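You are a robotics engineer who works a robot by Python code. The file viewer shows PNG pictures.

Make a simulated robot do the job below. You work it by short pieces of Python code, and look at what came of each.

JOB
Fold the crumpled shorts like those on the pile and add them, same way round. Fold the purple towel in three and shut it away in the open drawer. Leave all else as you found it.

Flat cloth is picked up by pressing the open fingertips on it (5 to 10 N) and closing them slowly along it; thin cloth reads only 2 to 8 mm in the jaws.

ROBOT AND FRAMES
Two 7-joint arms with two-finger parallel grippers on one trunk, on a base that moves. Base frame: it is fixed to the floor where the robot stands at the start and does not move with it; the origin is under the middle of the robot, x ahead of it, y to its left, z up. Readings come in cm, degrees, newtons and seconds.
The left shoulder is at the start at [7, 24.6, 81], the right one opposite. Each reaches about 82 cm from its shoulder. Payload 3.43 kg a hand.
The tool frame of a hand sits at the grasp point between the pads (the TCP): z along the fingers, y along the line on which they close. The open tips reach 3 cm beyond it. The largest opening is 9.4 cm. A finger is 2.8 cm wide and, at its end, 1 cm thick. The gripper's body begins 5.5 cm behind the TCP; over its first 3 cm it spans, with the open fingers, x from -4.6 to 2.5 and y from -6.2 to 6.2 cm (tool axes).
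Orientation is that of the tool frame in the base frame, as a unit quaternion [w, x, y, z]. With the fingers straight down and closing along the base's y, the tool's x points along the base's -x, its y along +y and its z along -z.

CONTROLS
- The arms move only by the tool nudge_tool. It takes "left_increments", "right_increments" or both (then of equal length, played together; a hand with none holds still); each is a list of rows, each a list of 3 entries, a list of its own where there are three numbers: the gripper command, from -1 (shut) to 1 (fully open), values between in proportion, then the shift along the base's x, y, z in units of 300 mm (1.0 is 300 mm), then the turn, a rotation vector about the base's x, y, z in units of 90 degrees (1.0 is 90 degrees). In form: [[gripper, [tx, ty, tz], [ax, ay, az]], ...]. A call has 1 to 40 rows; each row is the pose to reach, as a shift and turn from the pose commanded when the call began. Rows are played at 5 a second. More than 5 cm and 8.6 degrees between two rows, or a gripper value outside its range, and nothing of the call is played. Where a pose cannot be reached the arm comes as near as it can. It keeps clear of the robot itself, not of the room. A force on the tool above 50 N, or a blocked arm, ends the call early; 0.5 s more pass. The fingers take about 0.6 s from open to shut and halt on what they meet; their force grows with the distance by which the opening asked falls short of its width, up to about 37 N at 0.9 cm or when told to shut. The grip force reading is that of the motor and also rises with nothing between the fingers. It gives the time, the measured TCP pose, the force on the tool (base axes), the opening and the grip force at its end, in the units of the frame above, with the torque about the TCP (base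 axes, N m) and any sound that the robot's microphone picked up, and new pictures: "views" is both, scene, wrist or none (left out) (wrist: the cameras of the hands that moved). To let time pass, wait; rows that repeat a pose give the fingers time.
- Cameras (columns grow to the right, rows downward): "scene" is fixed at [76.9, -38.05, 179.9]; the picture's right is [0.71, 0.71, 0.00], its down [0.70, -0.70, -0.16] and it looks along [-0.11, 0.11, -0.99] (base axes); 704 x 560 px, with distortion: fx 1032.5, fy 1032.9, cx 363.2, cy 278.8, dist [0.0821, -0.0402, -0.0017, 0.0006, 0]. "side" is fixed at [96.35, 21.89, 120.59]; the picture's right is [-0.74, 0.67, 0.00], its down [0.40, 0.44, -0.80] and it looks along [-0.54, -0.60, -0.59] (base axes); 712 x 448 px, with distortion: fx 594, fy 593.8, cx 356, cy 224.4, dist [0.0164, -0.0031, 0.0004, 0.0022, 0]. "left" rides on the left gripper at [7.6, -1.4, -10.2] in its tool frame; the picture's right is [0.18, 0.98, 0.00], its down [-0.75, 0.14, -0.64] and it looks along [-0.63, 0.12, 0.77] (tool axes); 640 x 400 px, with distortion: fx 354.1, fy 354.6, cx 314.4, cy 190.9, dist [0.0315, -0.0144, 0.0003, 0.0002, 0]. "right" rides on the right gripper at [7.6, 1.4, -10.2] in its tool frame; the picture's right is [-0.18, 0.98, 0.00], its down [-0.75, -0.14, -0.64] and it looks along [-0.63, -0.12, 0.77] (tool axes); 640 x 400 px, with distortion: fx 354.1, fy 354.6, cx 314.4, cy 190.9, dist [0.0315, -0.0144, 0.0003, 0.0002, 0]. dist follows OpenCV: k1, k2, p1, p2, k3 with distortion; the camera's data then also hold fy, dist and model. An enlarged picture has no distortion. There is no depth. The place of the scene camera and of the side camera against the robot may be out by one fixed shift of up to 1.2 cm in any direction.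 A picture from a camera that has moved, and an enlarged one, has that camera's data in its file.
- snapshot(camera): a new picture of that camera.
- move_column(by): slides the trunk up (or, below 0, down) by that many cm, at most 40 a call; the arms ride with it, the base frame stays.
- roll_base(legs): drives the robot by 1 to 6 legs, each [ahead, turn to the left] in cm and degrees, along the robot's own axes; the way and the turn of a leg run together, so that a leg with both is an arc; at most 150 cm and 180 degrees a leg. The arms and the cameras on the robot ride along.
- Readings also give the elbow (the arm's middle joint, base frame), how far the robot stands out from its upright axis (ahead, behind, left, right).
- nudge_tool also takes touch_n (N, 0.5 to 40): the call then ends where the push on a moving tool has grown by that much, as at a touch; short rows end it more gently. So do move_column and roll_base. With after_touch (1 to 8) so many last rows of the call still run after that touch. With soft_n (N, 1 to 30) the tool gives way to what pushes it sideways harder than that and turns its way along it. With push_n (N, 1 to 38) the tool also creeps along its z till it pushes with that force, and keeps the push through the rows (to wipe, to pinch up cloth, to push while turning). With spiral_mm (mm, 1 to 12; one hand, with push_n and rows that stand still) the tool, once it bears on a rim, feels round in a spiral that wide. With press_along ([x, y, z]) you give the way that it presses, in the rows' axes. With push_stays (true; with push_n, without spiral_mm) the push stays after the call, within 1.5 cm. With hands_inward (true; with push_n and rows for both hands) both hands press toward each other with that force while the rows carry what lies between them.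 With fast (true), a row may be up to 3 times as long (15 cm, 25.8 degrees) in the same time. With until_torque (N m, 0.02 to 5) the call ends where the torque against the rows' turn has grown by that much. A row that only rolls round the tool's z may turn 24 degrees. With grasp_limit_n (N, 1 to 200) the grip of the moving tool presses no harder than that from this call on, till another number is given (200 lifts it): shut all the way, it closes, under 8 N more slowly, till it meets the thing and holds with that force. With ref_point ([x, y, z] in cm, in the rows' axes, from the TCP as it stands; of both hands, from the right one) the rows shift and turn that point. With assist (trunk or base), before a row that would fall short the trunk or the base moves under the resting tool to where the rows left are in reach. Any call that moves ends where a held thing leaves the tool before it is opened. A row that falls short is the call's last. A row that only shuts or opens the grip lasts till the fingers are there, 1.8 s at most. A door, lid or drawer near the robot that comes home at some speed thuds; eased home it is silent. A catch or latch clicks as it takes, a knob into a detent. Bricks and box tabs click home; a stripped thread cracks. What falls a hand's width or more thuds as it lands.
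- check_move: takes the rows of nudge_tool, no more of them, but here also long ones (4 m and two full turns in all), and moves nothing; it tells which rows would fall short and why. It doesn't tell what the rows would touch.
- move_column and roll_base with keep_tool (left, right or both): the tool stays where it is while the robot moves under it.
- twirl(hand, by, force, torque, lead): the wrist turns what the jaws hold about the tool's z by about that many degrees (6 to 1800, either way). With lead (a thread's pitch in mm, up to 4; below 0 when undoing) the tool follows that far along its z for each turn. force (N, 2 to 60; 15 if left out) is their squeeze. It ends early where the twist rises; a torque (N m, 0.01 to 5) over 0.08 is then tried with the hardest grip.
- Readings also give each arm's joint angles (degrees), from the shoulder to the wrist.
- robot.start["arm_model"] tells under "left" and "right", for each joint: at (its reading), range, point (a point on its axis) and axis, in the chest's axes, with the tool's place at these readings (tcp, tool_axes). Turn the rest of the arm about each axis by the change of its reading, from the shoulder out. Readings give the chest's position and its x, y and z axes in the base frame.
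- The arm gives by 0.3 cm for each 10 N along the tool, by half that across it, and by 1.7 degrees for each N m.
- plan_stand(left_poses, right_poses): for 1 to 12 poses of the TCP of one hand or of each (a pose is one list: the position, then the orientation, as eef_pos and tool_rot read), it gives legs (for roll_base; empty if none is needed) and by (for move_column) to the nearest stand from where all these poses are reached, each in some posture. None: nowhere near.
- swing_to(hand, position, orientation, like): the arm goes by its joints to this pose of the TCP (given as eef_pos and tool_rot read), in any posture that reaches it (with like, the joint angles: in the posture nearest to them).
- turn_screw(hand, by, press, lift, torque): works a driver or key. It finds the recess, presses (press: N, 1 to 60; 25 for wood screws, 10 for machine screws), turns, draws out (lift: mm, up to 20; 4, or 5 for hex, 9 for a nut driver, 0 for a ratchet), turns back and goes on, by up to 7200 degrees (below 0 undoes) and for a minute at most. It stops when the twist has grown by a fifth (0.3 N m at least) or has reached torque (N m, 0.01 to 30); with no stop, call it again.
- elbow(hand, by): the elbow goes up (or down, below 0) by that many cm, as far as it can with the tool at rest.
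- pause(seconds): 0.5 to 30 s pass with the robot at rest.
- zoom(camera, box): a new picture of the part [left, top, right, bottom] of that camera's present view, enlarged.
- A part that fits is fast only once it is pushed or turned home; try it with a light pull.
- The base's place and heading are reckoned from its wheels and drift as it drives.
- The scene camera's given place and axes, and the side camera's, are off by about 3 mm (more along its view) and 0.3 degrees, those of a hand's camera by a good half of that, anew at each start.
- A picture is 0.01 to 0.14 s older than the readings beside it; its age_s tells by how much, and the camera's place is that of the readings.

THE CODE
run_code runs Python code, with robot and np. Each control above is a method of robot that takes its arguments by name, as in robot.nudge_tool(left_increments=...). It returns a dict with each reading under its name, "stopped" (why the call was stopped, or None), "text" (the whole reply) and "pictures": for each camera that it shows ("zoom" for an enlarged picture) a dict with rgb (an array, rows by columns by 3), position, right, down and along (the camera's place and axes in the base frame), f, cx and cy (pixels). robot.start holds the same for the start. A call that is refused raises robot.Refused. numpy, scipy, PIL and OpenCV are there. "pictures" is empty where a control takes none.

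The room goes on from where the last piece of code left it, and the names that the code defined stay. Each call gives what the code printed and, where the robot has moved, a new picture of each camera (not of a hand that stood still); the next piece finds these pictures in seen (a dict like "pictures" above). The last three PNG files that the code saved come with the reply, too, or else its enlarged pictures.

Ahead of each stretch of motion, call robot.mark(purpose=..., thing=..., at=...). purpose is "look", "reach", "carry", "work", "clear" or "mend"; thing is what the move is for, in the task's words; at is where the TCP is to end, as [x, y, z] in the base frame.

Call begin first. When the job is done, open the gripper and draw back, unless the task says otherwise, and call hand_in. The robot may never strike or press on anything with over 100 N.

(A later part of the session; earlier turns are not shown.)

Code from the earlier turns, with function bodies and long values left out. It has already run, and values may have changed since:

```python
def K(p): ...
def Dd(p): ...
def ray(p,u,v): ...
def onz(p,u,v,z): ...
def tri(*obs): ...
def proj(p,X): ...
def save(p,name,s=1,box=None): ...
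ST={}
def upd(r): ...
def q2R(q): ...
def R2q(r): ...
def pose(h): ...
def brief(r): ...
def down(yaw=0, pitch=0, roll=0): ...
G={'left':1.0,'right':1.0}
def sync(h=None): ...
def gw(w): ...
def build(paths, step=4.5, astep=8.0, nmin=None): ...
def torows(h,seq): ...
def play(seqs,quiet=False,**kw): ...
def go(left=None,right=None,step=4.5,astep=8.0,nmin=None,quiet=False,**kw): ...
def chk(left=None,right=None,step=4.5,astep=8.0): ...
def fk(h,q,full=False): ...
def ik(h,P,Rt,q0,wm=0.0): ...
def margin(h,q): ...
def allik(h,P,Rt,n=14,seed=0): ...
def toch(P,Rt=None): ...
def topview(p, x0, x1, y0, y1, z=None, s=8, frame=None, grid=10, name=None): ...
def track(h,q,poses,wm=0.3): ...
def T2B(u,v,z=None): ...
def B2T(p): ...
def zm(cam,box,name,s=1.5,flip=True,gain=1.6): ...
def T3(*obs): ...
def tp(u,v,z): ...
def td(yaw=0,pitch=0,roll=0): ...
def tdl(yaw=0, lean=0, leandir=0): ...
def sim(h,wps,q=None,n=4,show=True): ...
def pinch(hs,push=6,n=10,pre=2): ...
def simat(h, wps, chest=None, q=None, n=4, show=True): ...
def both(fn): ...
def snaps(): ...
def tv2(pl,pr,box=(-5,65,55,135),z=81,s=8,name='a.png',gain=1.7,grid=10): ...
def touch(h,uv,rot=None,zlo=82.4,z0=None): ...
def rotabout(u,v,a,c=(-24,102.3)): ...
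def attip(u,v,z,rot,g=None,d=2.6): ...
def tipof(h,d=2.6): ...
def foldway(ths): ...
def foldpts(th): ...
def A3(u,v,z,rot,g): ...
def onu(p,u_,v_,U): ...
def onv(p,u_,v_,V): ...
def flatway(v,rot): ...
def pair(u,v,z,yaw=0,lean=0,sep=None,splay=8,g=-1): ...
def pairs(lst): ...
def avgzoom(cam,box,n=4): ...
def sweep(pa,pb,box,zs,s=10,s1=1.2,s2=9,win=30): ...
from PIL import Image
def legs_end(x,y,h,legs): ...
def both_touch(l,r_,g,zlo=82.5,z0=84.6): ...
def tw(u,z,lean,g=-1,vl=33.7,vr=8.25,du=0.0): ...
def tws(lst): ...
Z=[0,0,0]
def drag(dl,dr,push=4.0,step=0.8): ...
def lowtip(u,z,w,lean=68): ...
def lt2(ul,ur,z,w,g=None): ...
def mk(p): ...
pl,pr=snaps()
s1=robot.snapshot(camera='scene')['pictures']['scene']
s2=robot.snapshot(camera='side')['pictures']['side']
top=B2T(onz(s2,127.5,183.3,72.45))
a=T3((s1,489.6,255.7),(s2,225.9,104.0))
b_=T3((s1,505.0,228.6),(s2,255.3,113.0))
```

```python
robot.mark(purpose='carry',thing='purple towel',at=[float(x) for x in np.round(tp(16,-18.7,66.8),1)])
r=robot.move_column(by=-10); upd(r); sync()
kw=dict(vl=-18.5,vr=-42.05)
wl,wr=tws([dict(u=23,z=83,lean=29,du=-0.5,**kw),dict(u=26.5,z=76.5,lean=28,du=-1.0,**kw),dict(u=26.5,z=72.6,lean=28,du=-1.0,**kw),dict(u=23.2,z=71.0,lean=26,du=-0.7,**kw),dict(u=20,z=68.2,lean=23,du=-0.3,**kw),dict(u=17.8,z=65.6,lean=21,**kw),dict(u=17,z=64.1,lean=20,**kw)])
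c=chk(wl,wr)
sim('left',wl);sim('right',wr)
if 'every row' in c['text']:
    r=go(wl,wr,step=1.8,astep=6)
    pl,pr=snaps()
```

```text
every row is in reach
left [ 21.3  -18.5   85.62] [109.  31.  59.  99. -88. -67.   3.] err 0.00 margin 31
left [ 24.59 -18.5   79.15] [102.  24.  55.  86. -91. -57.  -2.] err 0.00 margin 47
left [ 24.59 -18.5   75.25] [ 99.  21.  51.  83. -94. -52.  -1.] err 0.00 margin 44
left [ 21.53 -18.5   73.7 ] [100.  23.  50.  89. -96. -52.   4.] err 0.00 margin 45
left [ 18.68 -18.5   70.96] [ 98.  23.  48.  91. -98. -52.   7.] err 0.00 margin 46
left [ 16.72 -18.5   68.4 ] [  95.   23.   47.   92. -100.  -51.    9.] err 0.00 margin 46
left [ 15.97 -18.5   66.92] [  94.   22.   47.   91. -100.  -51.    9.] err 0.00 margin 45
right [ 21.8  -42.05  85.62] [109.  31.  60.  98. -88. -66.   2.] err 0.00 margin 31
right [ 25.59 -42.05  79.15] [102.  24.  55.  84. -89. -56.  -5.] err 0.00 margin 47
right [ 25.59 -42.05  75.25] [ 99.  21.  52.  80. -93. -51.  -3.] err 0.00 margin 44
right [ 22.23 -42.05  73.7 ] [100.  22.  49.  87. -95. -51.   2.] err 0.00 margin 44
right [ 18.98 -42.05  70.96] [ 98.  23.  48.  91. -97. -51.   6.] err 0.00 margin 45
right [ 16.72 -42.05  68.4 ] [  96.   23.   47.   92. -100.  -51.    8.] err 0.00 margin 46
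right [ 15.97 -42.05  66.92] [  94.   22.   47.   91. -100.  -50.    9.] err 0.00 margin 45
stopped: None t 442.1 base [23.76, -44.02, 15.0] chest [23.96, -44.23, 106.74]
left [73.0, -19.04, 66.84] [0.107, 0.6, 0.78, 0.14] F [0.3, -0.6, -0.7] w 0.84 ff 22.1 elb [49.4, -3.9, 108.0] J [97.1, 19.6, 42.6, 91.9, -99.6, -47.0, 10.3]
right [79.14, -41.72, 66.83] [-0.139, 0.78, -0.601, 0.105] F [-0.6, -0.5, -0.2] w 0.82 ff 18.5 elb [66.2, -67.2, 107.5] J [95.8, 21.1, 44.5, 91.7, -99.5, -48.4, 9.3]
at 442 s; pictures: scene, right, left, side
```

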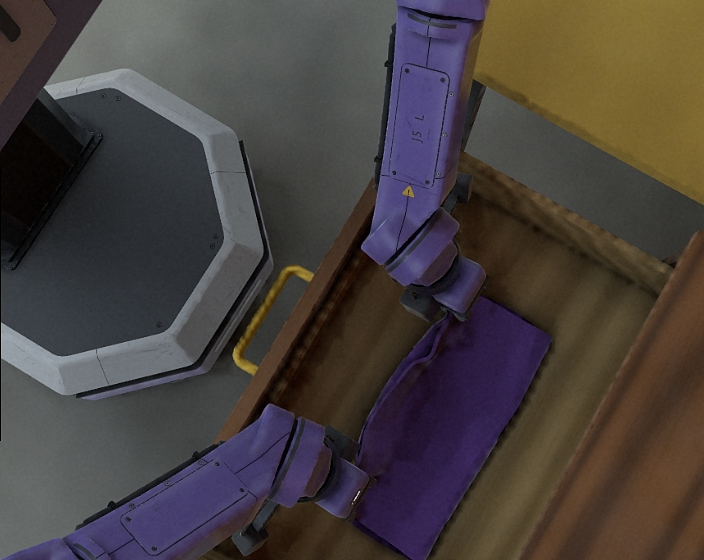

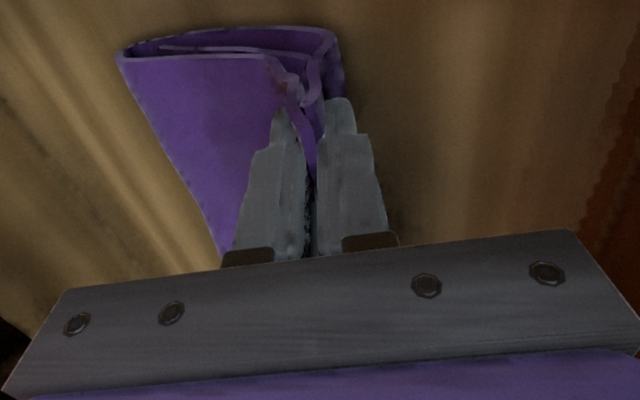

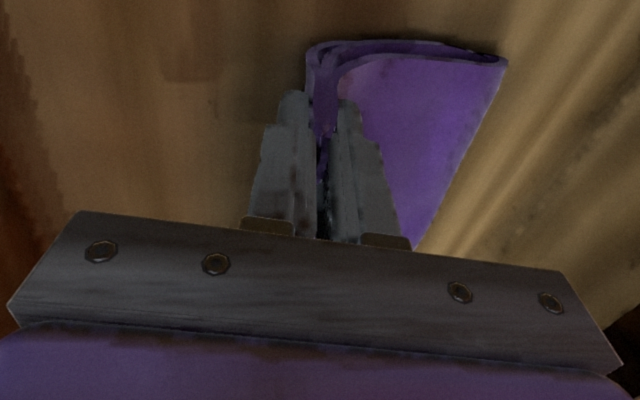

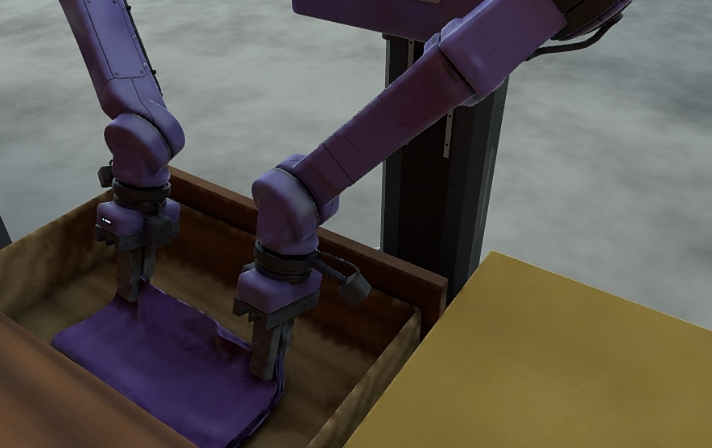

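```python
kw=dict(vl=-18.5,vr=-42.05)
wl,wr=tws([dict(u=16.6,z=64.0,lean=18,g=gw(2.0),**kw),dict(u=15.8,z=64.0,lean=13,g=gw(3.6),**kw),dict(u=14.2,z=64.1,lean=3,g=gw(4.8),**kw),dict(u=11.5,z=64.2,lean=-12,g=gw(4.8),**kw),dict(u=11.7,z=67,lean=-12,g=gw(4.8),**kw),dict(u=13.5,z=72,lean=-5,g=gw(4.8),**kw)])
c=chk(wl,wr)
if 'every row' in c['text']:
    robot.mark(purpose='clear',thing='purple towel',at=[float(x) for x in np.round(wl[-1][0],1)])
    r=go(wl,wr,step=1.4,astep=5)
    pl,pr=snaps()
    tv2(pl,pr,box=(2,38,-54,-6),z=62.4,s=13,name='a.png',grid=5,gain=2.4)
```

```text
every row is in reach
stopped: None t 445.4 base [23.75, -44.02, 15.0] chest [23.96, -44.24, 106.41]
left [70.88, -19.66, 74.85] [-0.027, 0.608, 0.793, -0.035] F [0.1, -0.4, -0.8] w 4.84 ff 0.0 elb [48.5, -3.0, 110.8] J [102.9, 22.3, 51.2, 86.0, -48.7, -71.8, -17.7]
right [76.96, -42.37, 74.85] [0.034, 0.792, -0.61, -0.026] F [-0.3, 0.5, 0.5] w 4.8 ff 0.0 elb [65.9, -68.4, 110.2] J [101.6, 23.8, 53.2, 86.4, -50.4, -73.3, -16.7]
at 445 s; pictures: scene, right, left, side, a.png
```

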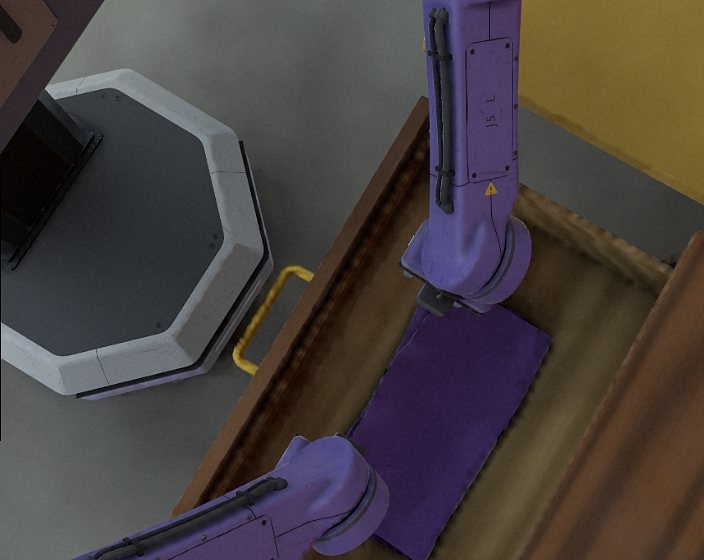

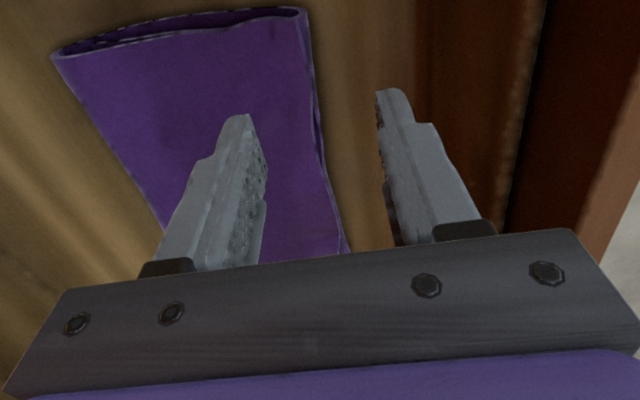

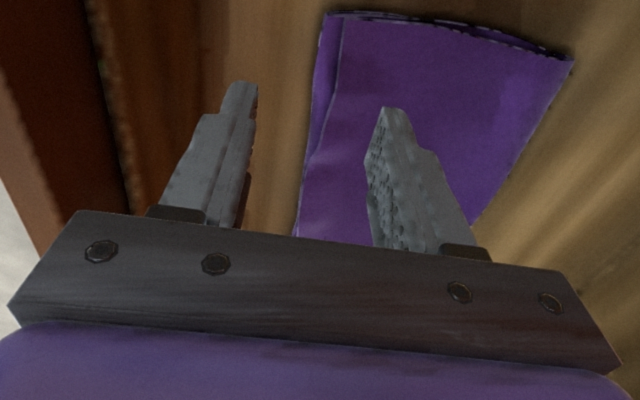

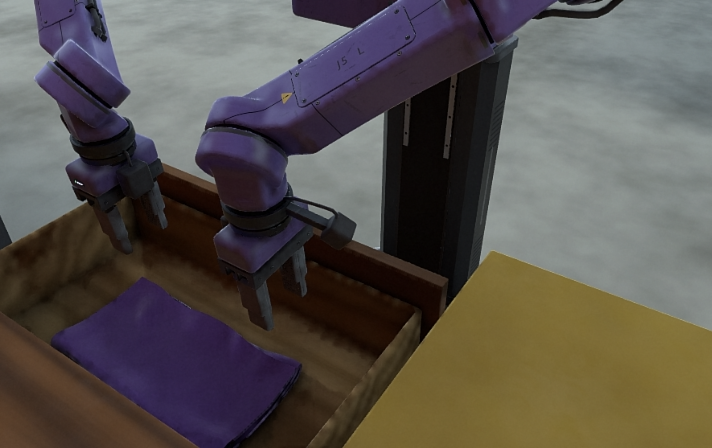

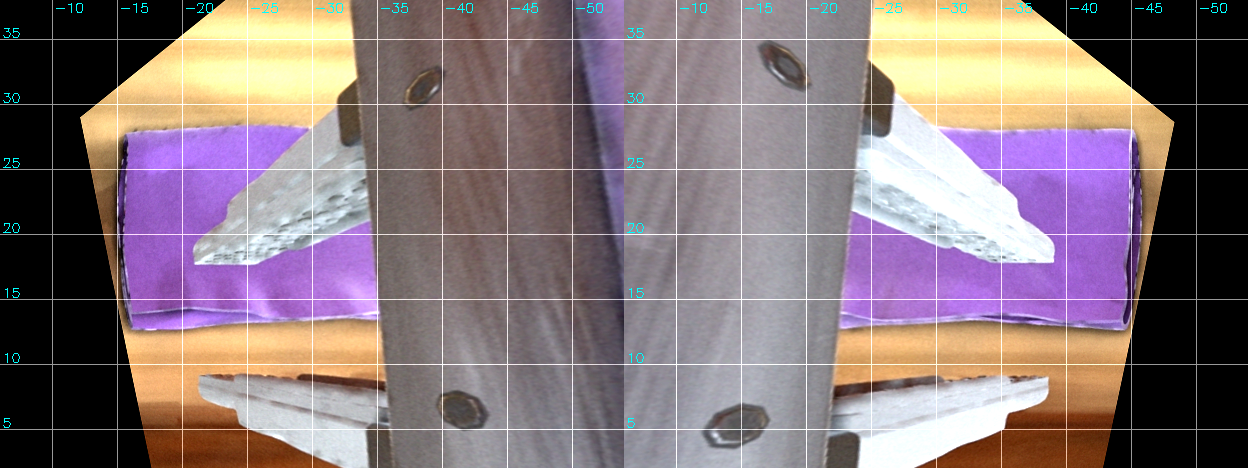

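```python
def one(h,u,v,z,lean,g):
    l,r_=tw(u,z,lean,g,vl=v+(0 if h=='left' else 24),vr=v-(24 if h=='left' else 0))
    return l if h=='left' else r_
g48=gw(4.8)
wl=[one('left',13.5,-17.5,81,0,g48),one('left',9,-14,87,0,g48),one('left',4,-11,90,0,g48),one('left',1,-9,91,0,g48),one('left',0,-8,91,0,g48)]
wr=[one('right',13,-41,80.5,3,g48),one('right',5,-38,83.5,18,g48),one('right',-3.5,-34,81,35,g48),one('right',-6.8,-31.5,74.5,48,g48),one('right',-5.6,-30.6,69.0,55,g48)]
c=chk(wl,wr)
sim('right',wr+[one('right',-0.6,-30.6,65.6,55,0),one('right',15,-30.6,65.6,55,0),one('right',30,-30.6,65.6,55,0)])
if 'every row' in c['text']:
    robot.mark(purpose='reach',thing='drawer handle',at=[float(x) for x in np.round(one('right',-0.6,-30.6,65.6,55,0)[0],1)])
    r=go(wl,wr,step=4,astep=7.5)
    pl,pr=snaps()
```

```text
right hand would fall short: row 11, 12, 13 (row 11: the arm would meet the robot's body; short by 3.9 cm and 6.0 degrees; another posture of the arm reaches the last pose; with assist the robot looks for a place from which the rows are in reach)
right [ 12.84 -41.    83.5 ] [111.  30.  58.  99. -55. -78.  -6.] err 0.00 margin 45
right [  4.07 -38.    86.35] [115.  35.  64. 126. -76. -81.  25.] err 0.00 margin 18
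right [ -5.22 -34.    83.46] [112.  16.  62. 141. -93. -97.  70.] err 0.01 margin 3
right [ -9.03 -31.5   76.51] [  92.   -1.   53.  134.  -99. -128.  101.] err 0.01 margin 3
right [ -8.06 -30.6   70.72] [  74.    1.   48.  123. -112. -139.  101.] err 0.00 margin 12
right [ -3.06 -30.6   67.32] [  75.    3.   46.  114. -126. -121.   88.] err 0.00 margin 23
right [ 12.54 -30.6   67.32] [  85.    4.   45.   95. -136.  -86.   66.] err 0.00 margin 26
right [ 27.54 -30.6   67.32] [  81.   -2.   46.   61. -137.  -55.   42.] err 0.00 margin 21
at 445 s; pictures: scene, side
```

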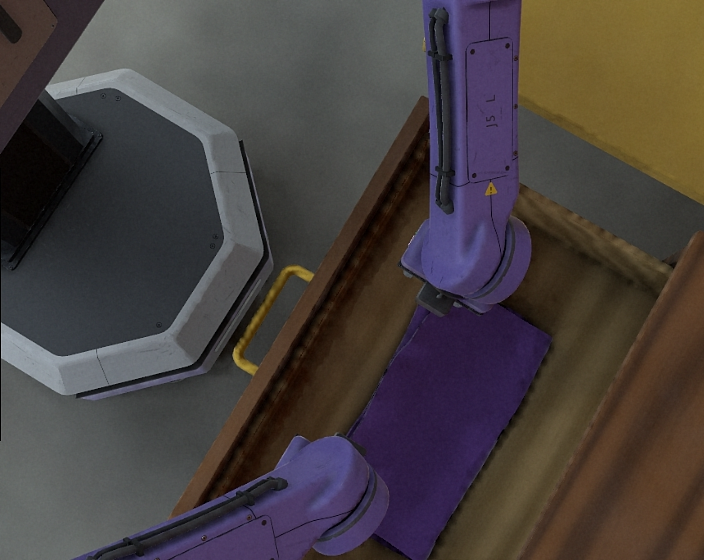

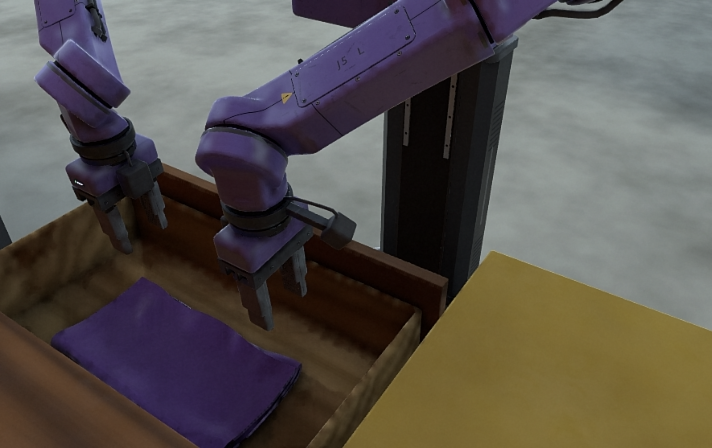

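```python
g4=gw(4.0)
wr=[one('right',13,-41,80.5,3,g48),one('right',5,-38,83,12,g48),one('right',-2.5,-34.5,80.5,20,g48),one('right',-4.6,-31.8,75,28,g4),one('right',-4.2,-30.6,70.3,35,g4)]
c=chk(wl,wr)
if 'every row' in c['text']:
    robot.mark(purpose='reach',thing='drawer handle',at=[float(x) for x in np.round(one('right',-0.9,-30.6,65.4,35,0)[0],1)])
    r=go(wl,wr,step=4,astep=7.5)
    pl,pr=snaps()
```

```text
every row is in reach
stopped: None t 448.5 base [23.75, -44.02, 15.0] chest [23.94, -44.23, 106.37]
left [54.82, -13.05, 93.88] [-0.001, 0.609, 0.793, 0.001] F [0.3, -1.1, -0.9] w 4.84 ff 0.1 elb [28.8, 7.3, 118.8] J [145.9, 59.4, 43.5, 130.7, -39.7, -93.1, -4.4]
right [54.93, -36.33, 72.71] [-0.237, 0.756, -0.582, 0.182] F [-1.5, -1.5, -0.1] w 4.0 ff 0.0 elb [61.0, -51.8, 114.6] J [111.3, -11.2, 45.7, 127.0, -105.4, -80.1, 84.4]
at 449 s; pictures: scene, right, left, side
```

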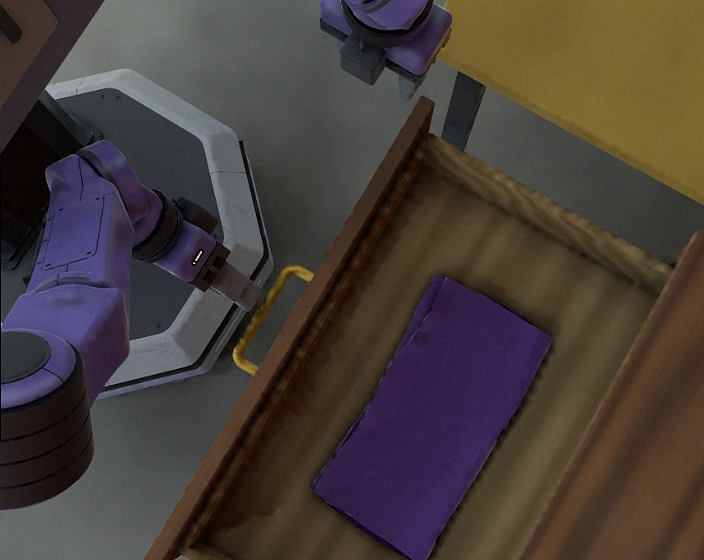

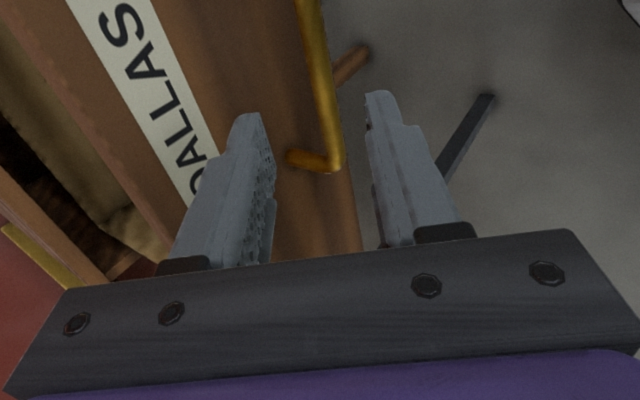

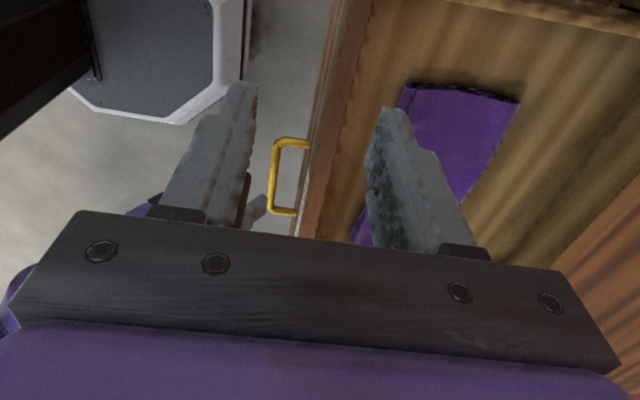

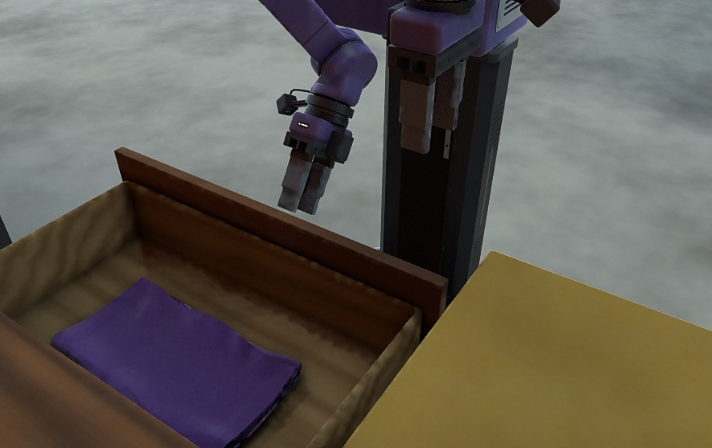

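```python
print(T3((pr,335,165),(pl,278,143)))
print(T3((pr,291,156),(pl,309,144)))
print(onu(pl,270,210,-1.5), onu(pr,305,5,-1.5), onu(pr,322,90,-1.5))
print(tipof('right',3))
zm('scene',[290,250,570,560],'z1.png',s=1.3,flip=False,gain=2.2)
```

```text
(array([ -1.64, -24.85,  65.89]), [0.05, 0.05])
(array([  2.27, -24.44,  65.64]), [0.08, 0.08])
[ -1.5  -22.49  80.69] [ -1.5  -34.17  65.78] [ -1.5  -29.86  65.69]
[ -4.26 -30.53  70.25]
at 449 s; pictures: z1.png
```

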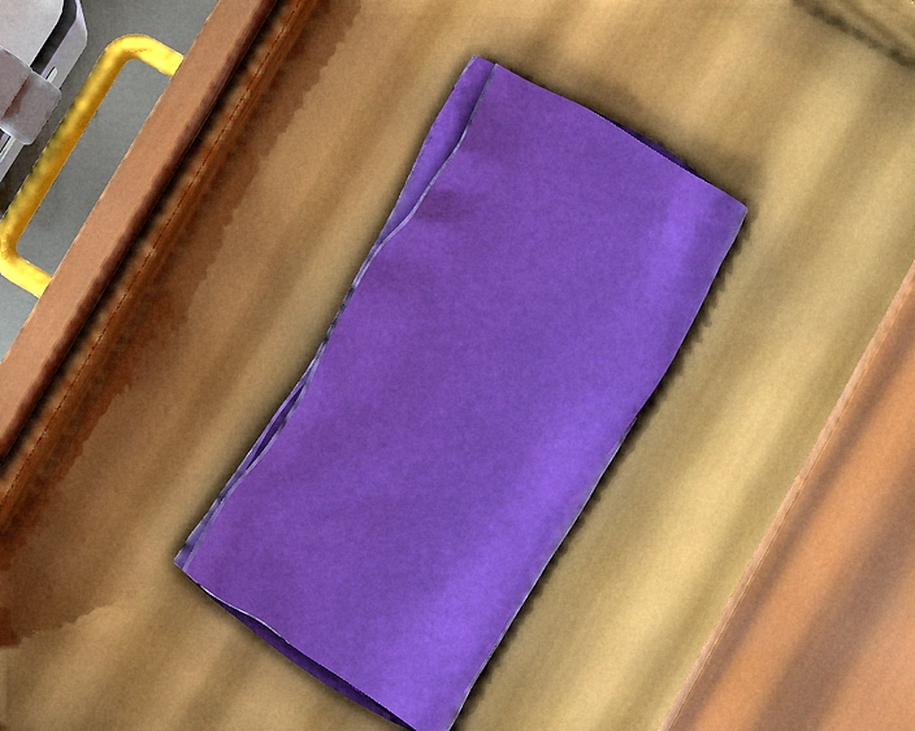

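```python
g3=gw(3.0)
w1=[one('right',-2.6,-30.5,67.3,35,g3),one('right',-0.9,-30.5,64.8,35,g3)]
c=chk(None,w1+[one('right',15,-30.5,64.8,35,g3),one('right',31,-30.5,64.8,35,g3)])
if 'every row' in c['text']:
    r=go(None,w1,step=1.5)
    r=robot.nudge_tool(right_increments=[[-1,Z,Z]],grasp_limit_n=25); upd(r); brief(r); G['right']=-1; sync('right')
    if 0.5<ST['right_width']<1.5:
        robot.mark(purpose='work',thing='drawer',at=[float(x) for x in np.round(one('right',29,-30.5,64.8,35,0)[0],1)])
        eu=tp(1,0,0)-tp(0,0,0)
        ds=[0.5,1.5,3,5,7,9,11,13,15,17,19,21,22.8,24.2,25.2]
        r=robot.nudge_tool(right_increments=[[-1,list(map(float,eu*d/30)),Z] for d in ds],soft_n=10); upd(r); brief(r); sync('right')
        print(r['text'][:900]); print(tipof('right',3))
```

```text
every row is in reach
stopped: None t 450.3 base [23.76, -44.02, 15.0] chest [23.95, -44.22, 106.22]
left [54.84, -13.03, 93.87] [-0.001, 0.609, 0.793, 0.0] F [0.3, -0.8, -0.9] w 4.84 ff 0.1 elb [28.8, 7.3, 118.7] J [146.1, 59.4, 43.6, 130.6, -39.3, -93.3, -4.3]
right [58.11, -35.4, 67.19] [-0.238, 0.756, -0.582, 0.182] F [-1.3, -1.1, 0.1] w 3.0 ff 0.0 elb [62.1, -51.8, 109.9] J [102.2, -11.2, 39.0, 116.7, -113.6, -76.1, 80.6]
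stopped: None t 451.3 base [23.76, -44.02, 15.0] chest [23.98, -44.21, 106.23]
left [54.86, -13.02, 93.85] [-0.001, 0.609, 0.793, 0.0] F [0.2, -1.0, -0.6] w 4.84 ff 0.1 elb [28.8, 7.3, 118.7] J [146.1, 59.4, 43.6, 130.6, -39.3, -93.3, -4.3]
right [58.3, -35.35, 67.26] [-0.24, 0.759, -0.575, 0.186] F [3.0, -0.9, 4.0] w 1.2 ff 19.7 elb [62.0, -51.7, 110.0] J [102.4, -11.5, 38.8, 116.6, -113.7, -76.4, 80.2]
stopped: None t 454.9 base [23.75, -44.02, 15.0] chest [23.79, -44.17, 106.22]
left [54.69, -12.98, 93.91] [-0.001, 0.609, 0.793, 0.001] F [0.0, -0.8, -0.6] w 4.84 ff 0.0 elb [28.8, 7.3, 118.7] J [146.1, 59.4, 43.6, 130.6, -39.3, -93.3, -4.3]
right [81.65, -28.58, 67.16] [-0.233, 0.765, -0.573, 0.176] F [-16.1, 2.8, 1.0] w 1.18 ff 19.6 elb [63.0, -53.0, 107.2] J [97.0, -8.8, 32.8, 71.5, -100.1, -40.0, 24.8]
time: 454.9
left_eef_pos: [54.69, -12.98, 93.91]
left_tool_rot: [-0.001, 0.609, 0.793, 0.001]
left_ft_force: [0.0, -0.8, -0.6]
left_ft_torque: [0.09, 0.01, -0.01]
left_width: 4.84
left_finger_force: 0.0
left_joint angles: [146.1, 59.4, 43.6, 130.6, -39.3, -93.3, -4.3]
left_elbow: [28.8, 7.3, 118.7]
right_eef_pos: [81.65, -28.58, 67.16]
right_tool_rot: [-0.233, 0.765, -0.573, 0.176]
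right_ft_force: [-16.1, 2.8, 1.0]
right_ft_torque: [0.12, 0.08, 0.35]
right_width: 1.18
right_finger_force: 19.6
right_joint angles: [97.0, -8.8, 32.8, 71.5, -100.1, -40.0, 24.8]
right_elbow: [63.0, -53.0, 107.2]
right joints allow a turn about the tool's z of: [150.0, -200.0]
trunk travel left (down, up): [-64.4, 19.6]
robot x, y, heading: [23.75, -44.02, 15.0]
stands out: [63.0, 27.0, 56.0, 31.0]
chest position: [23.79, -44.17, 106.22]
chest axes: [[0.9659, 0.2588, 0.0014], [-0.2588, 0.9659, -0.0011], [-0.00
[ 23.52 -29.92  64.67]
at 455 s; pictures: scene, right, side
```

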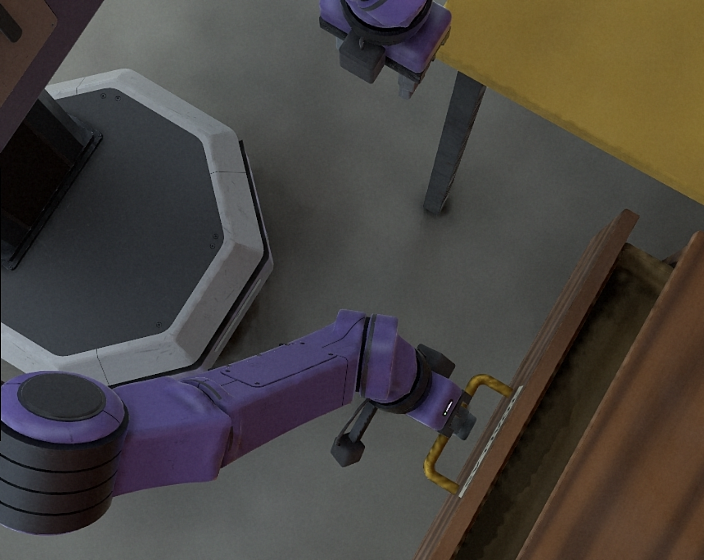

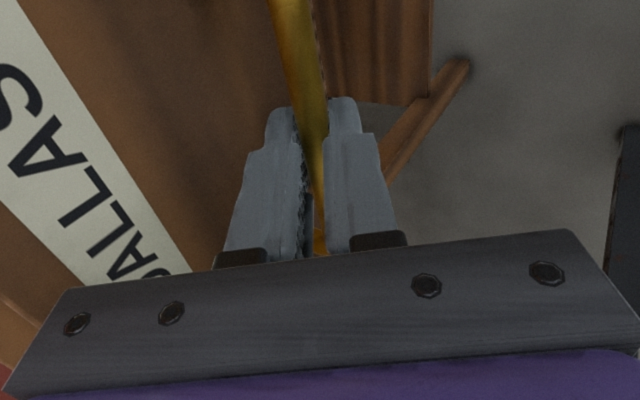

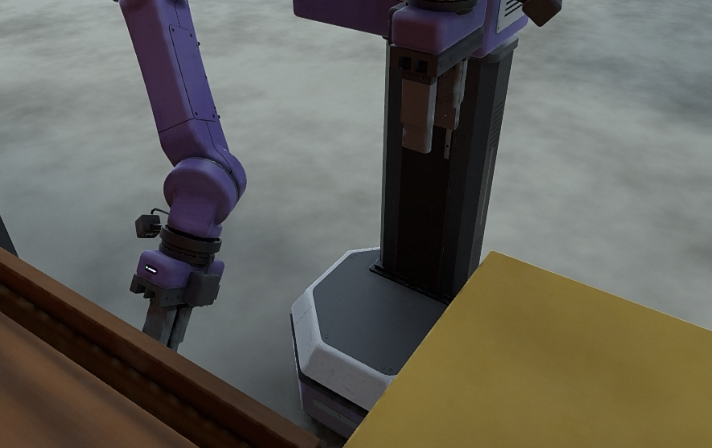

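```python
ed=tp(1,0.02,0)-tp(0,0,0)
ds=np.arange(0.5,9.01,0.5)
r=robot.nudge_tool(right_increments=[[-1,list(map(float,ed*d/30)),Z] for d in ds],soft_n=10,touch_n=14); upd(r); brief(r); sync('right')
print([l for l in r['text'].split('\n') if 'sound' in l.lower() or 'stop' in l.lower() or 'click' in l.lower() or 'thud' in l.lower()]); print(tipof('right',3))
zm('scene',[560,170,704,330],'z1.png',s=1.2,flip=False,gain=2.2)
```

```text
stopped: stopped in row 15 (right hand): the force on the tool changed by as much as was asked; the commanded pose now lies on the row's line, as far along as the tool got t 458.2 base [23.79, -44.01, 14.9] chest [24.01, -44.21, 106.22]
left [54.95, -13.08, 93.88] [-0.001, 0.609, 0.793, 0.0] F [-0.1, 0.0, -1.0] w 4.84 ff 0.0 elb [28.9, 7.3, 118.8] J [146.1, 59.3, 43.6, 130.5, -39.3, -93.3, -4.3]
right [87.38, -26.93, 66.95] [-0.23, 0.766, -0.574, 0.172] F [-4.3, -1.9, -0.2] w 1.2 ff 18.8 elb [62.5, -52.4, 102.9] J [88.1, -10.3, 35.7, 50.3, -85.2, -38.8, -0.1]
['heard: thud', "stopped in row 15 (right hand): the force on the tool changed by as much as was asked; the commanded pose now lies on the row's line, as far along as the tool got"]
[ 29.45 -29.8   64.45]
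at 458 s; pictures: scene, right, side, z1.png
```

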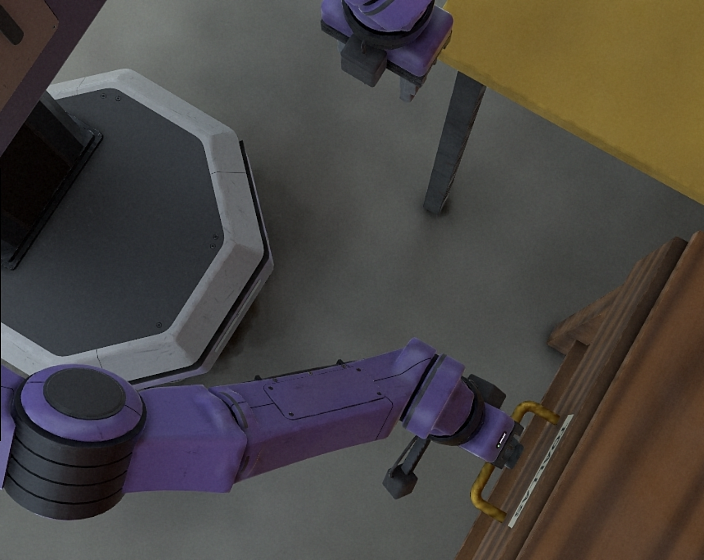

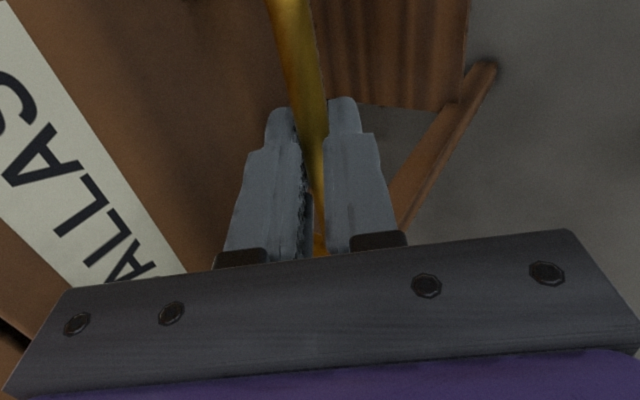

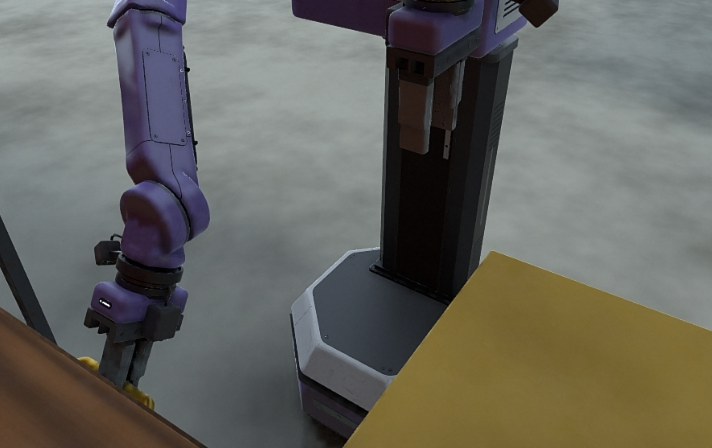

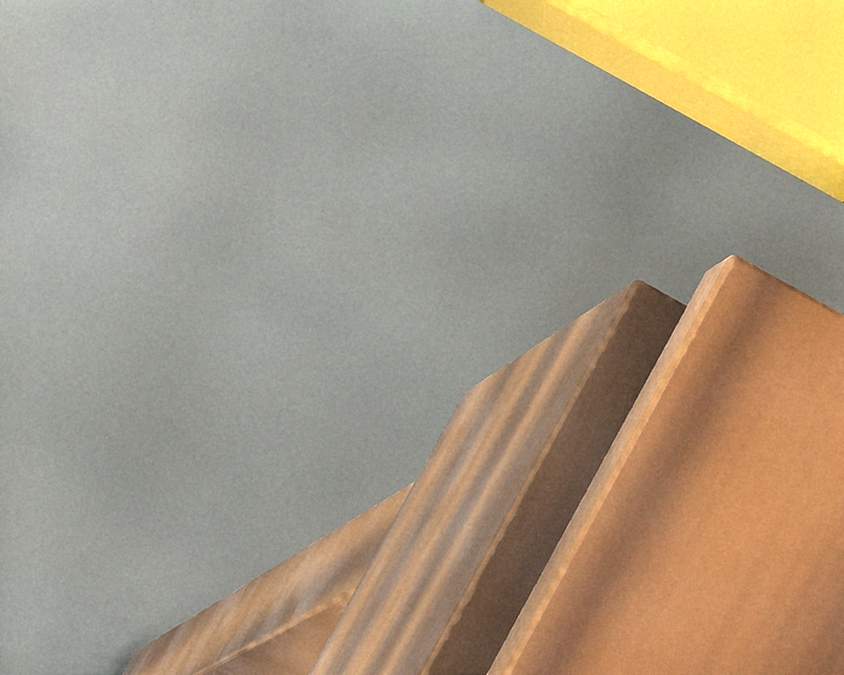

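```python
pl,pr=snaps()
Image.fromarray(np.clip(pl['rgb'].astype(float)*1.8,0,255).astype(np.uint8)).save('cur.png')
print(proj(pl,tp(33,-3.5,76.6)),proj(pl,tp(33,-3.5,60)),proj(pl,tp(33,-30,76.6)))
zm('scene',[655,215,704,270],'z1.png',s=1.2,flip=False,gain=2.6)
s1=robot.snapshot(camera='scene')['pictures']['scene']
print(B2T(onz(s1,677,237.5,76.6)),B2T(onz(s1,697,232,78)))
```

```text
[[756.74  53.36]] [[616.58   0.7 ]] [[547.73 270.11]]
[31.9  -3.87 76.6 ] [33.12 -2.86 78.  ]
at 458 s; pictures: cur.png, z1.png
```

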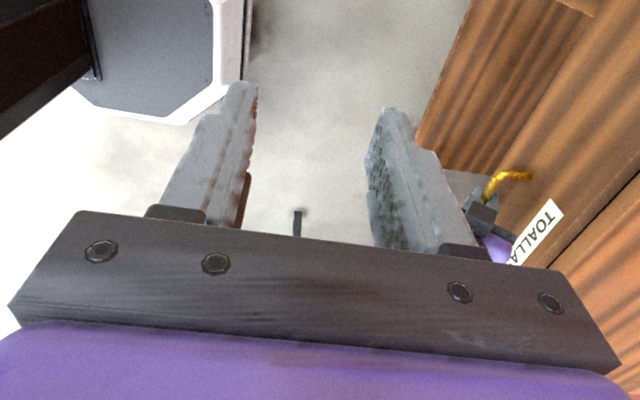

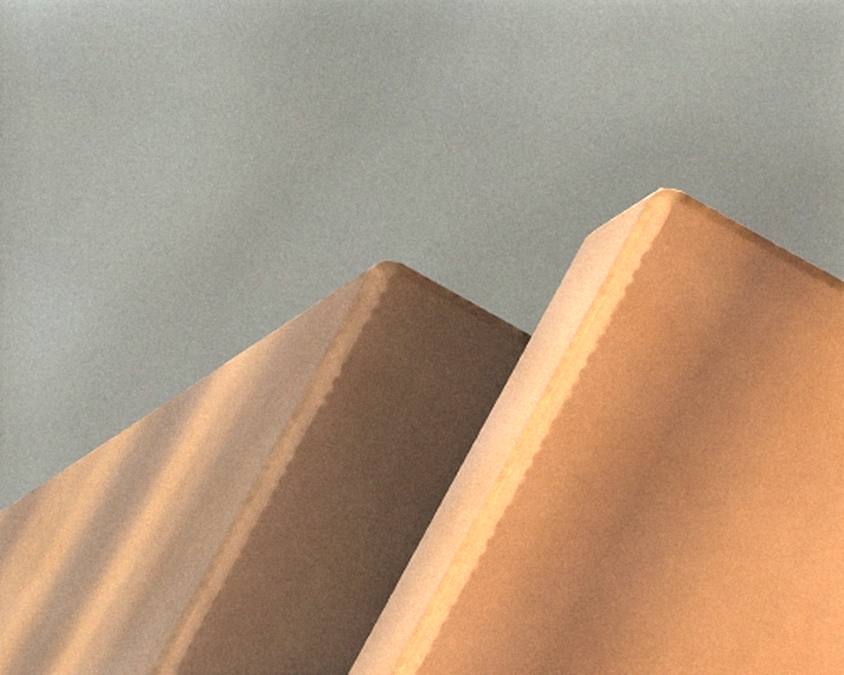

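```python
t=tipof('right',3)
wr=[one('right',t[0]-0.1,t[1],t[2],35,gw(2.2)),one('right',t[0]-0.2,t[1],t[2]+0.1,35,gw(3.0)),one('right',t[0]-2.2,t[1],t[2]+3.0,35,gw(3.2)),one('right',t[0]-7,t[1]-1.5,t[2]+8.5,28,gw(6)),one('right',10,-40,84,10,1.0)]
wl=[one('left',0,-8,91,0,G['left'])]*4+[one('left',0,-8,91,0,G['left'])]
c=chk(None,wr)
if 'every row' in c['text']:
    robot.mark(purpose='clear',thing='drawer',at=[float(x) for x in np.round(wr[-1][0],1)])
    r=go(None,wr[:2],step=1,nmin=2,quiet=True)
    r=go(None,wr[2:],step=3.5)
    print([l for l in r['text'].split('\n') if 'heard' in l.lower()])
s1=robot.snapshot(camera='scene')['pictures']['scene']
zm('scene',[655,215,704,270],'z1.png',s=1.0,flip=False,gain=2.6)
```

```text
every row is in reach
stopped: None t 462.5 base [23.75, -44.02, 15.0] chest [23.98, -44.2, 106.23]
left [54.88, -13.04, 93.86] [-0.001, 0.609, 0.793, 0.0] F [-0.1, -0.7, -0.8] w 4.84 ff 0.1 elb [28.8, 7.3, 118.8] J [146.0, 59.3, 43.6, 130.6, -39.3, -93.3, -4.3]
right [72.34, -41.35, 86.89] [-0.071, 0.79, -0.607, 0.056] F [-0.6, -0.1, 0.1] w 9.38 ff 0.1 elb [60.6, -69.8, 122.9] J [131.8, 23.2, 44.1, 112.1, -53.9, -60.9, -3.4]
[]
at 462 s; pictures: scene, right, side, z1.png
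```

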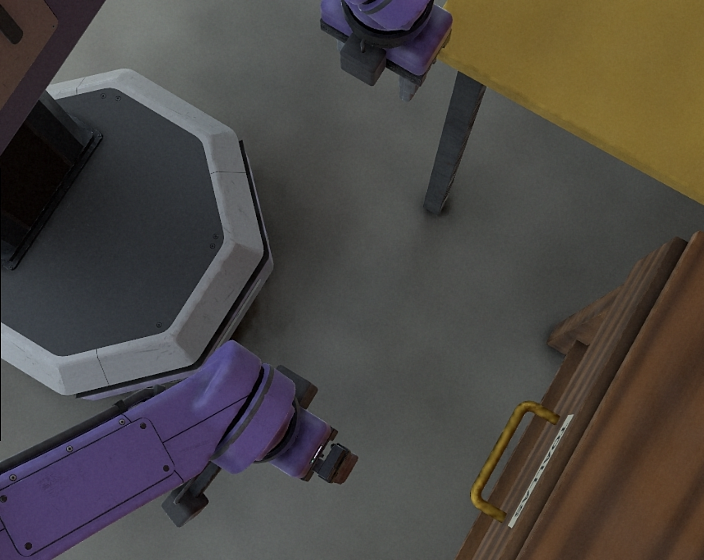

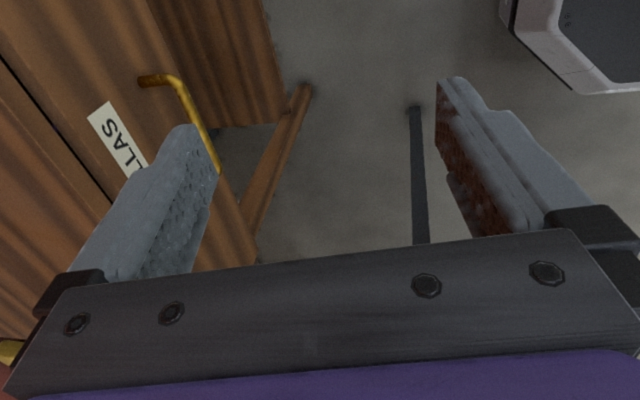

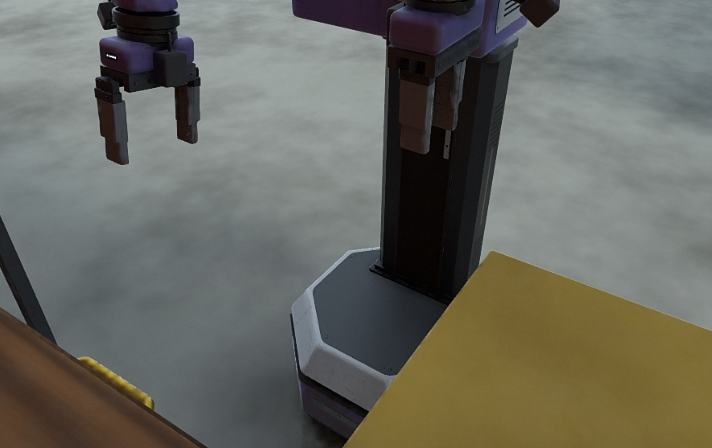

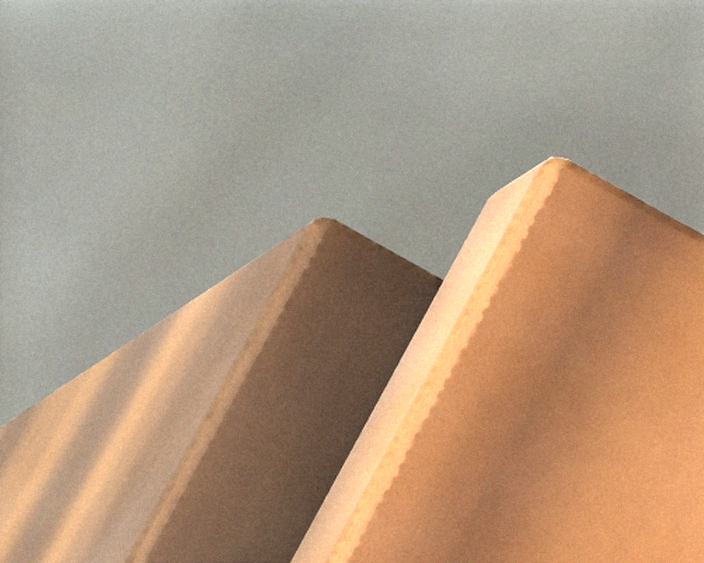

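Request:
hand_in()

```text
Handed in.
```

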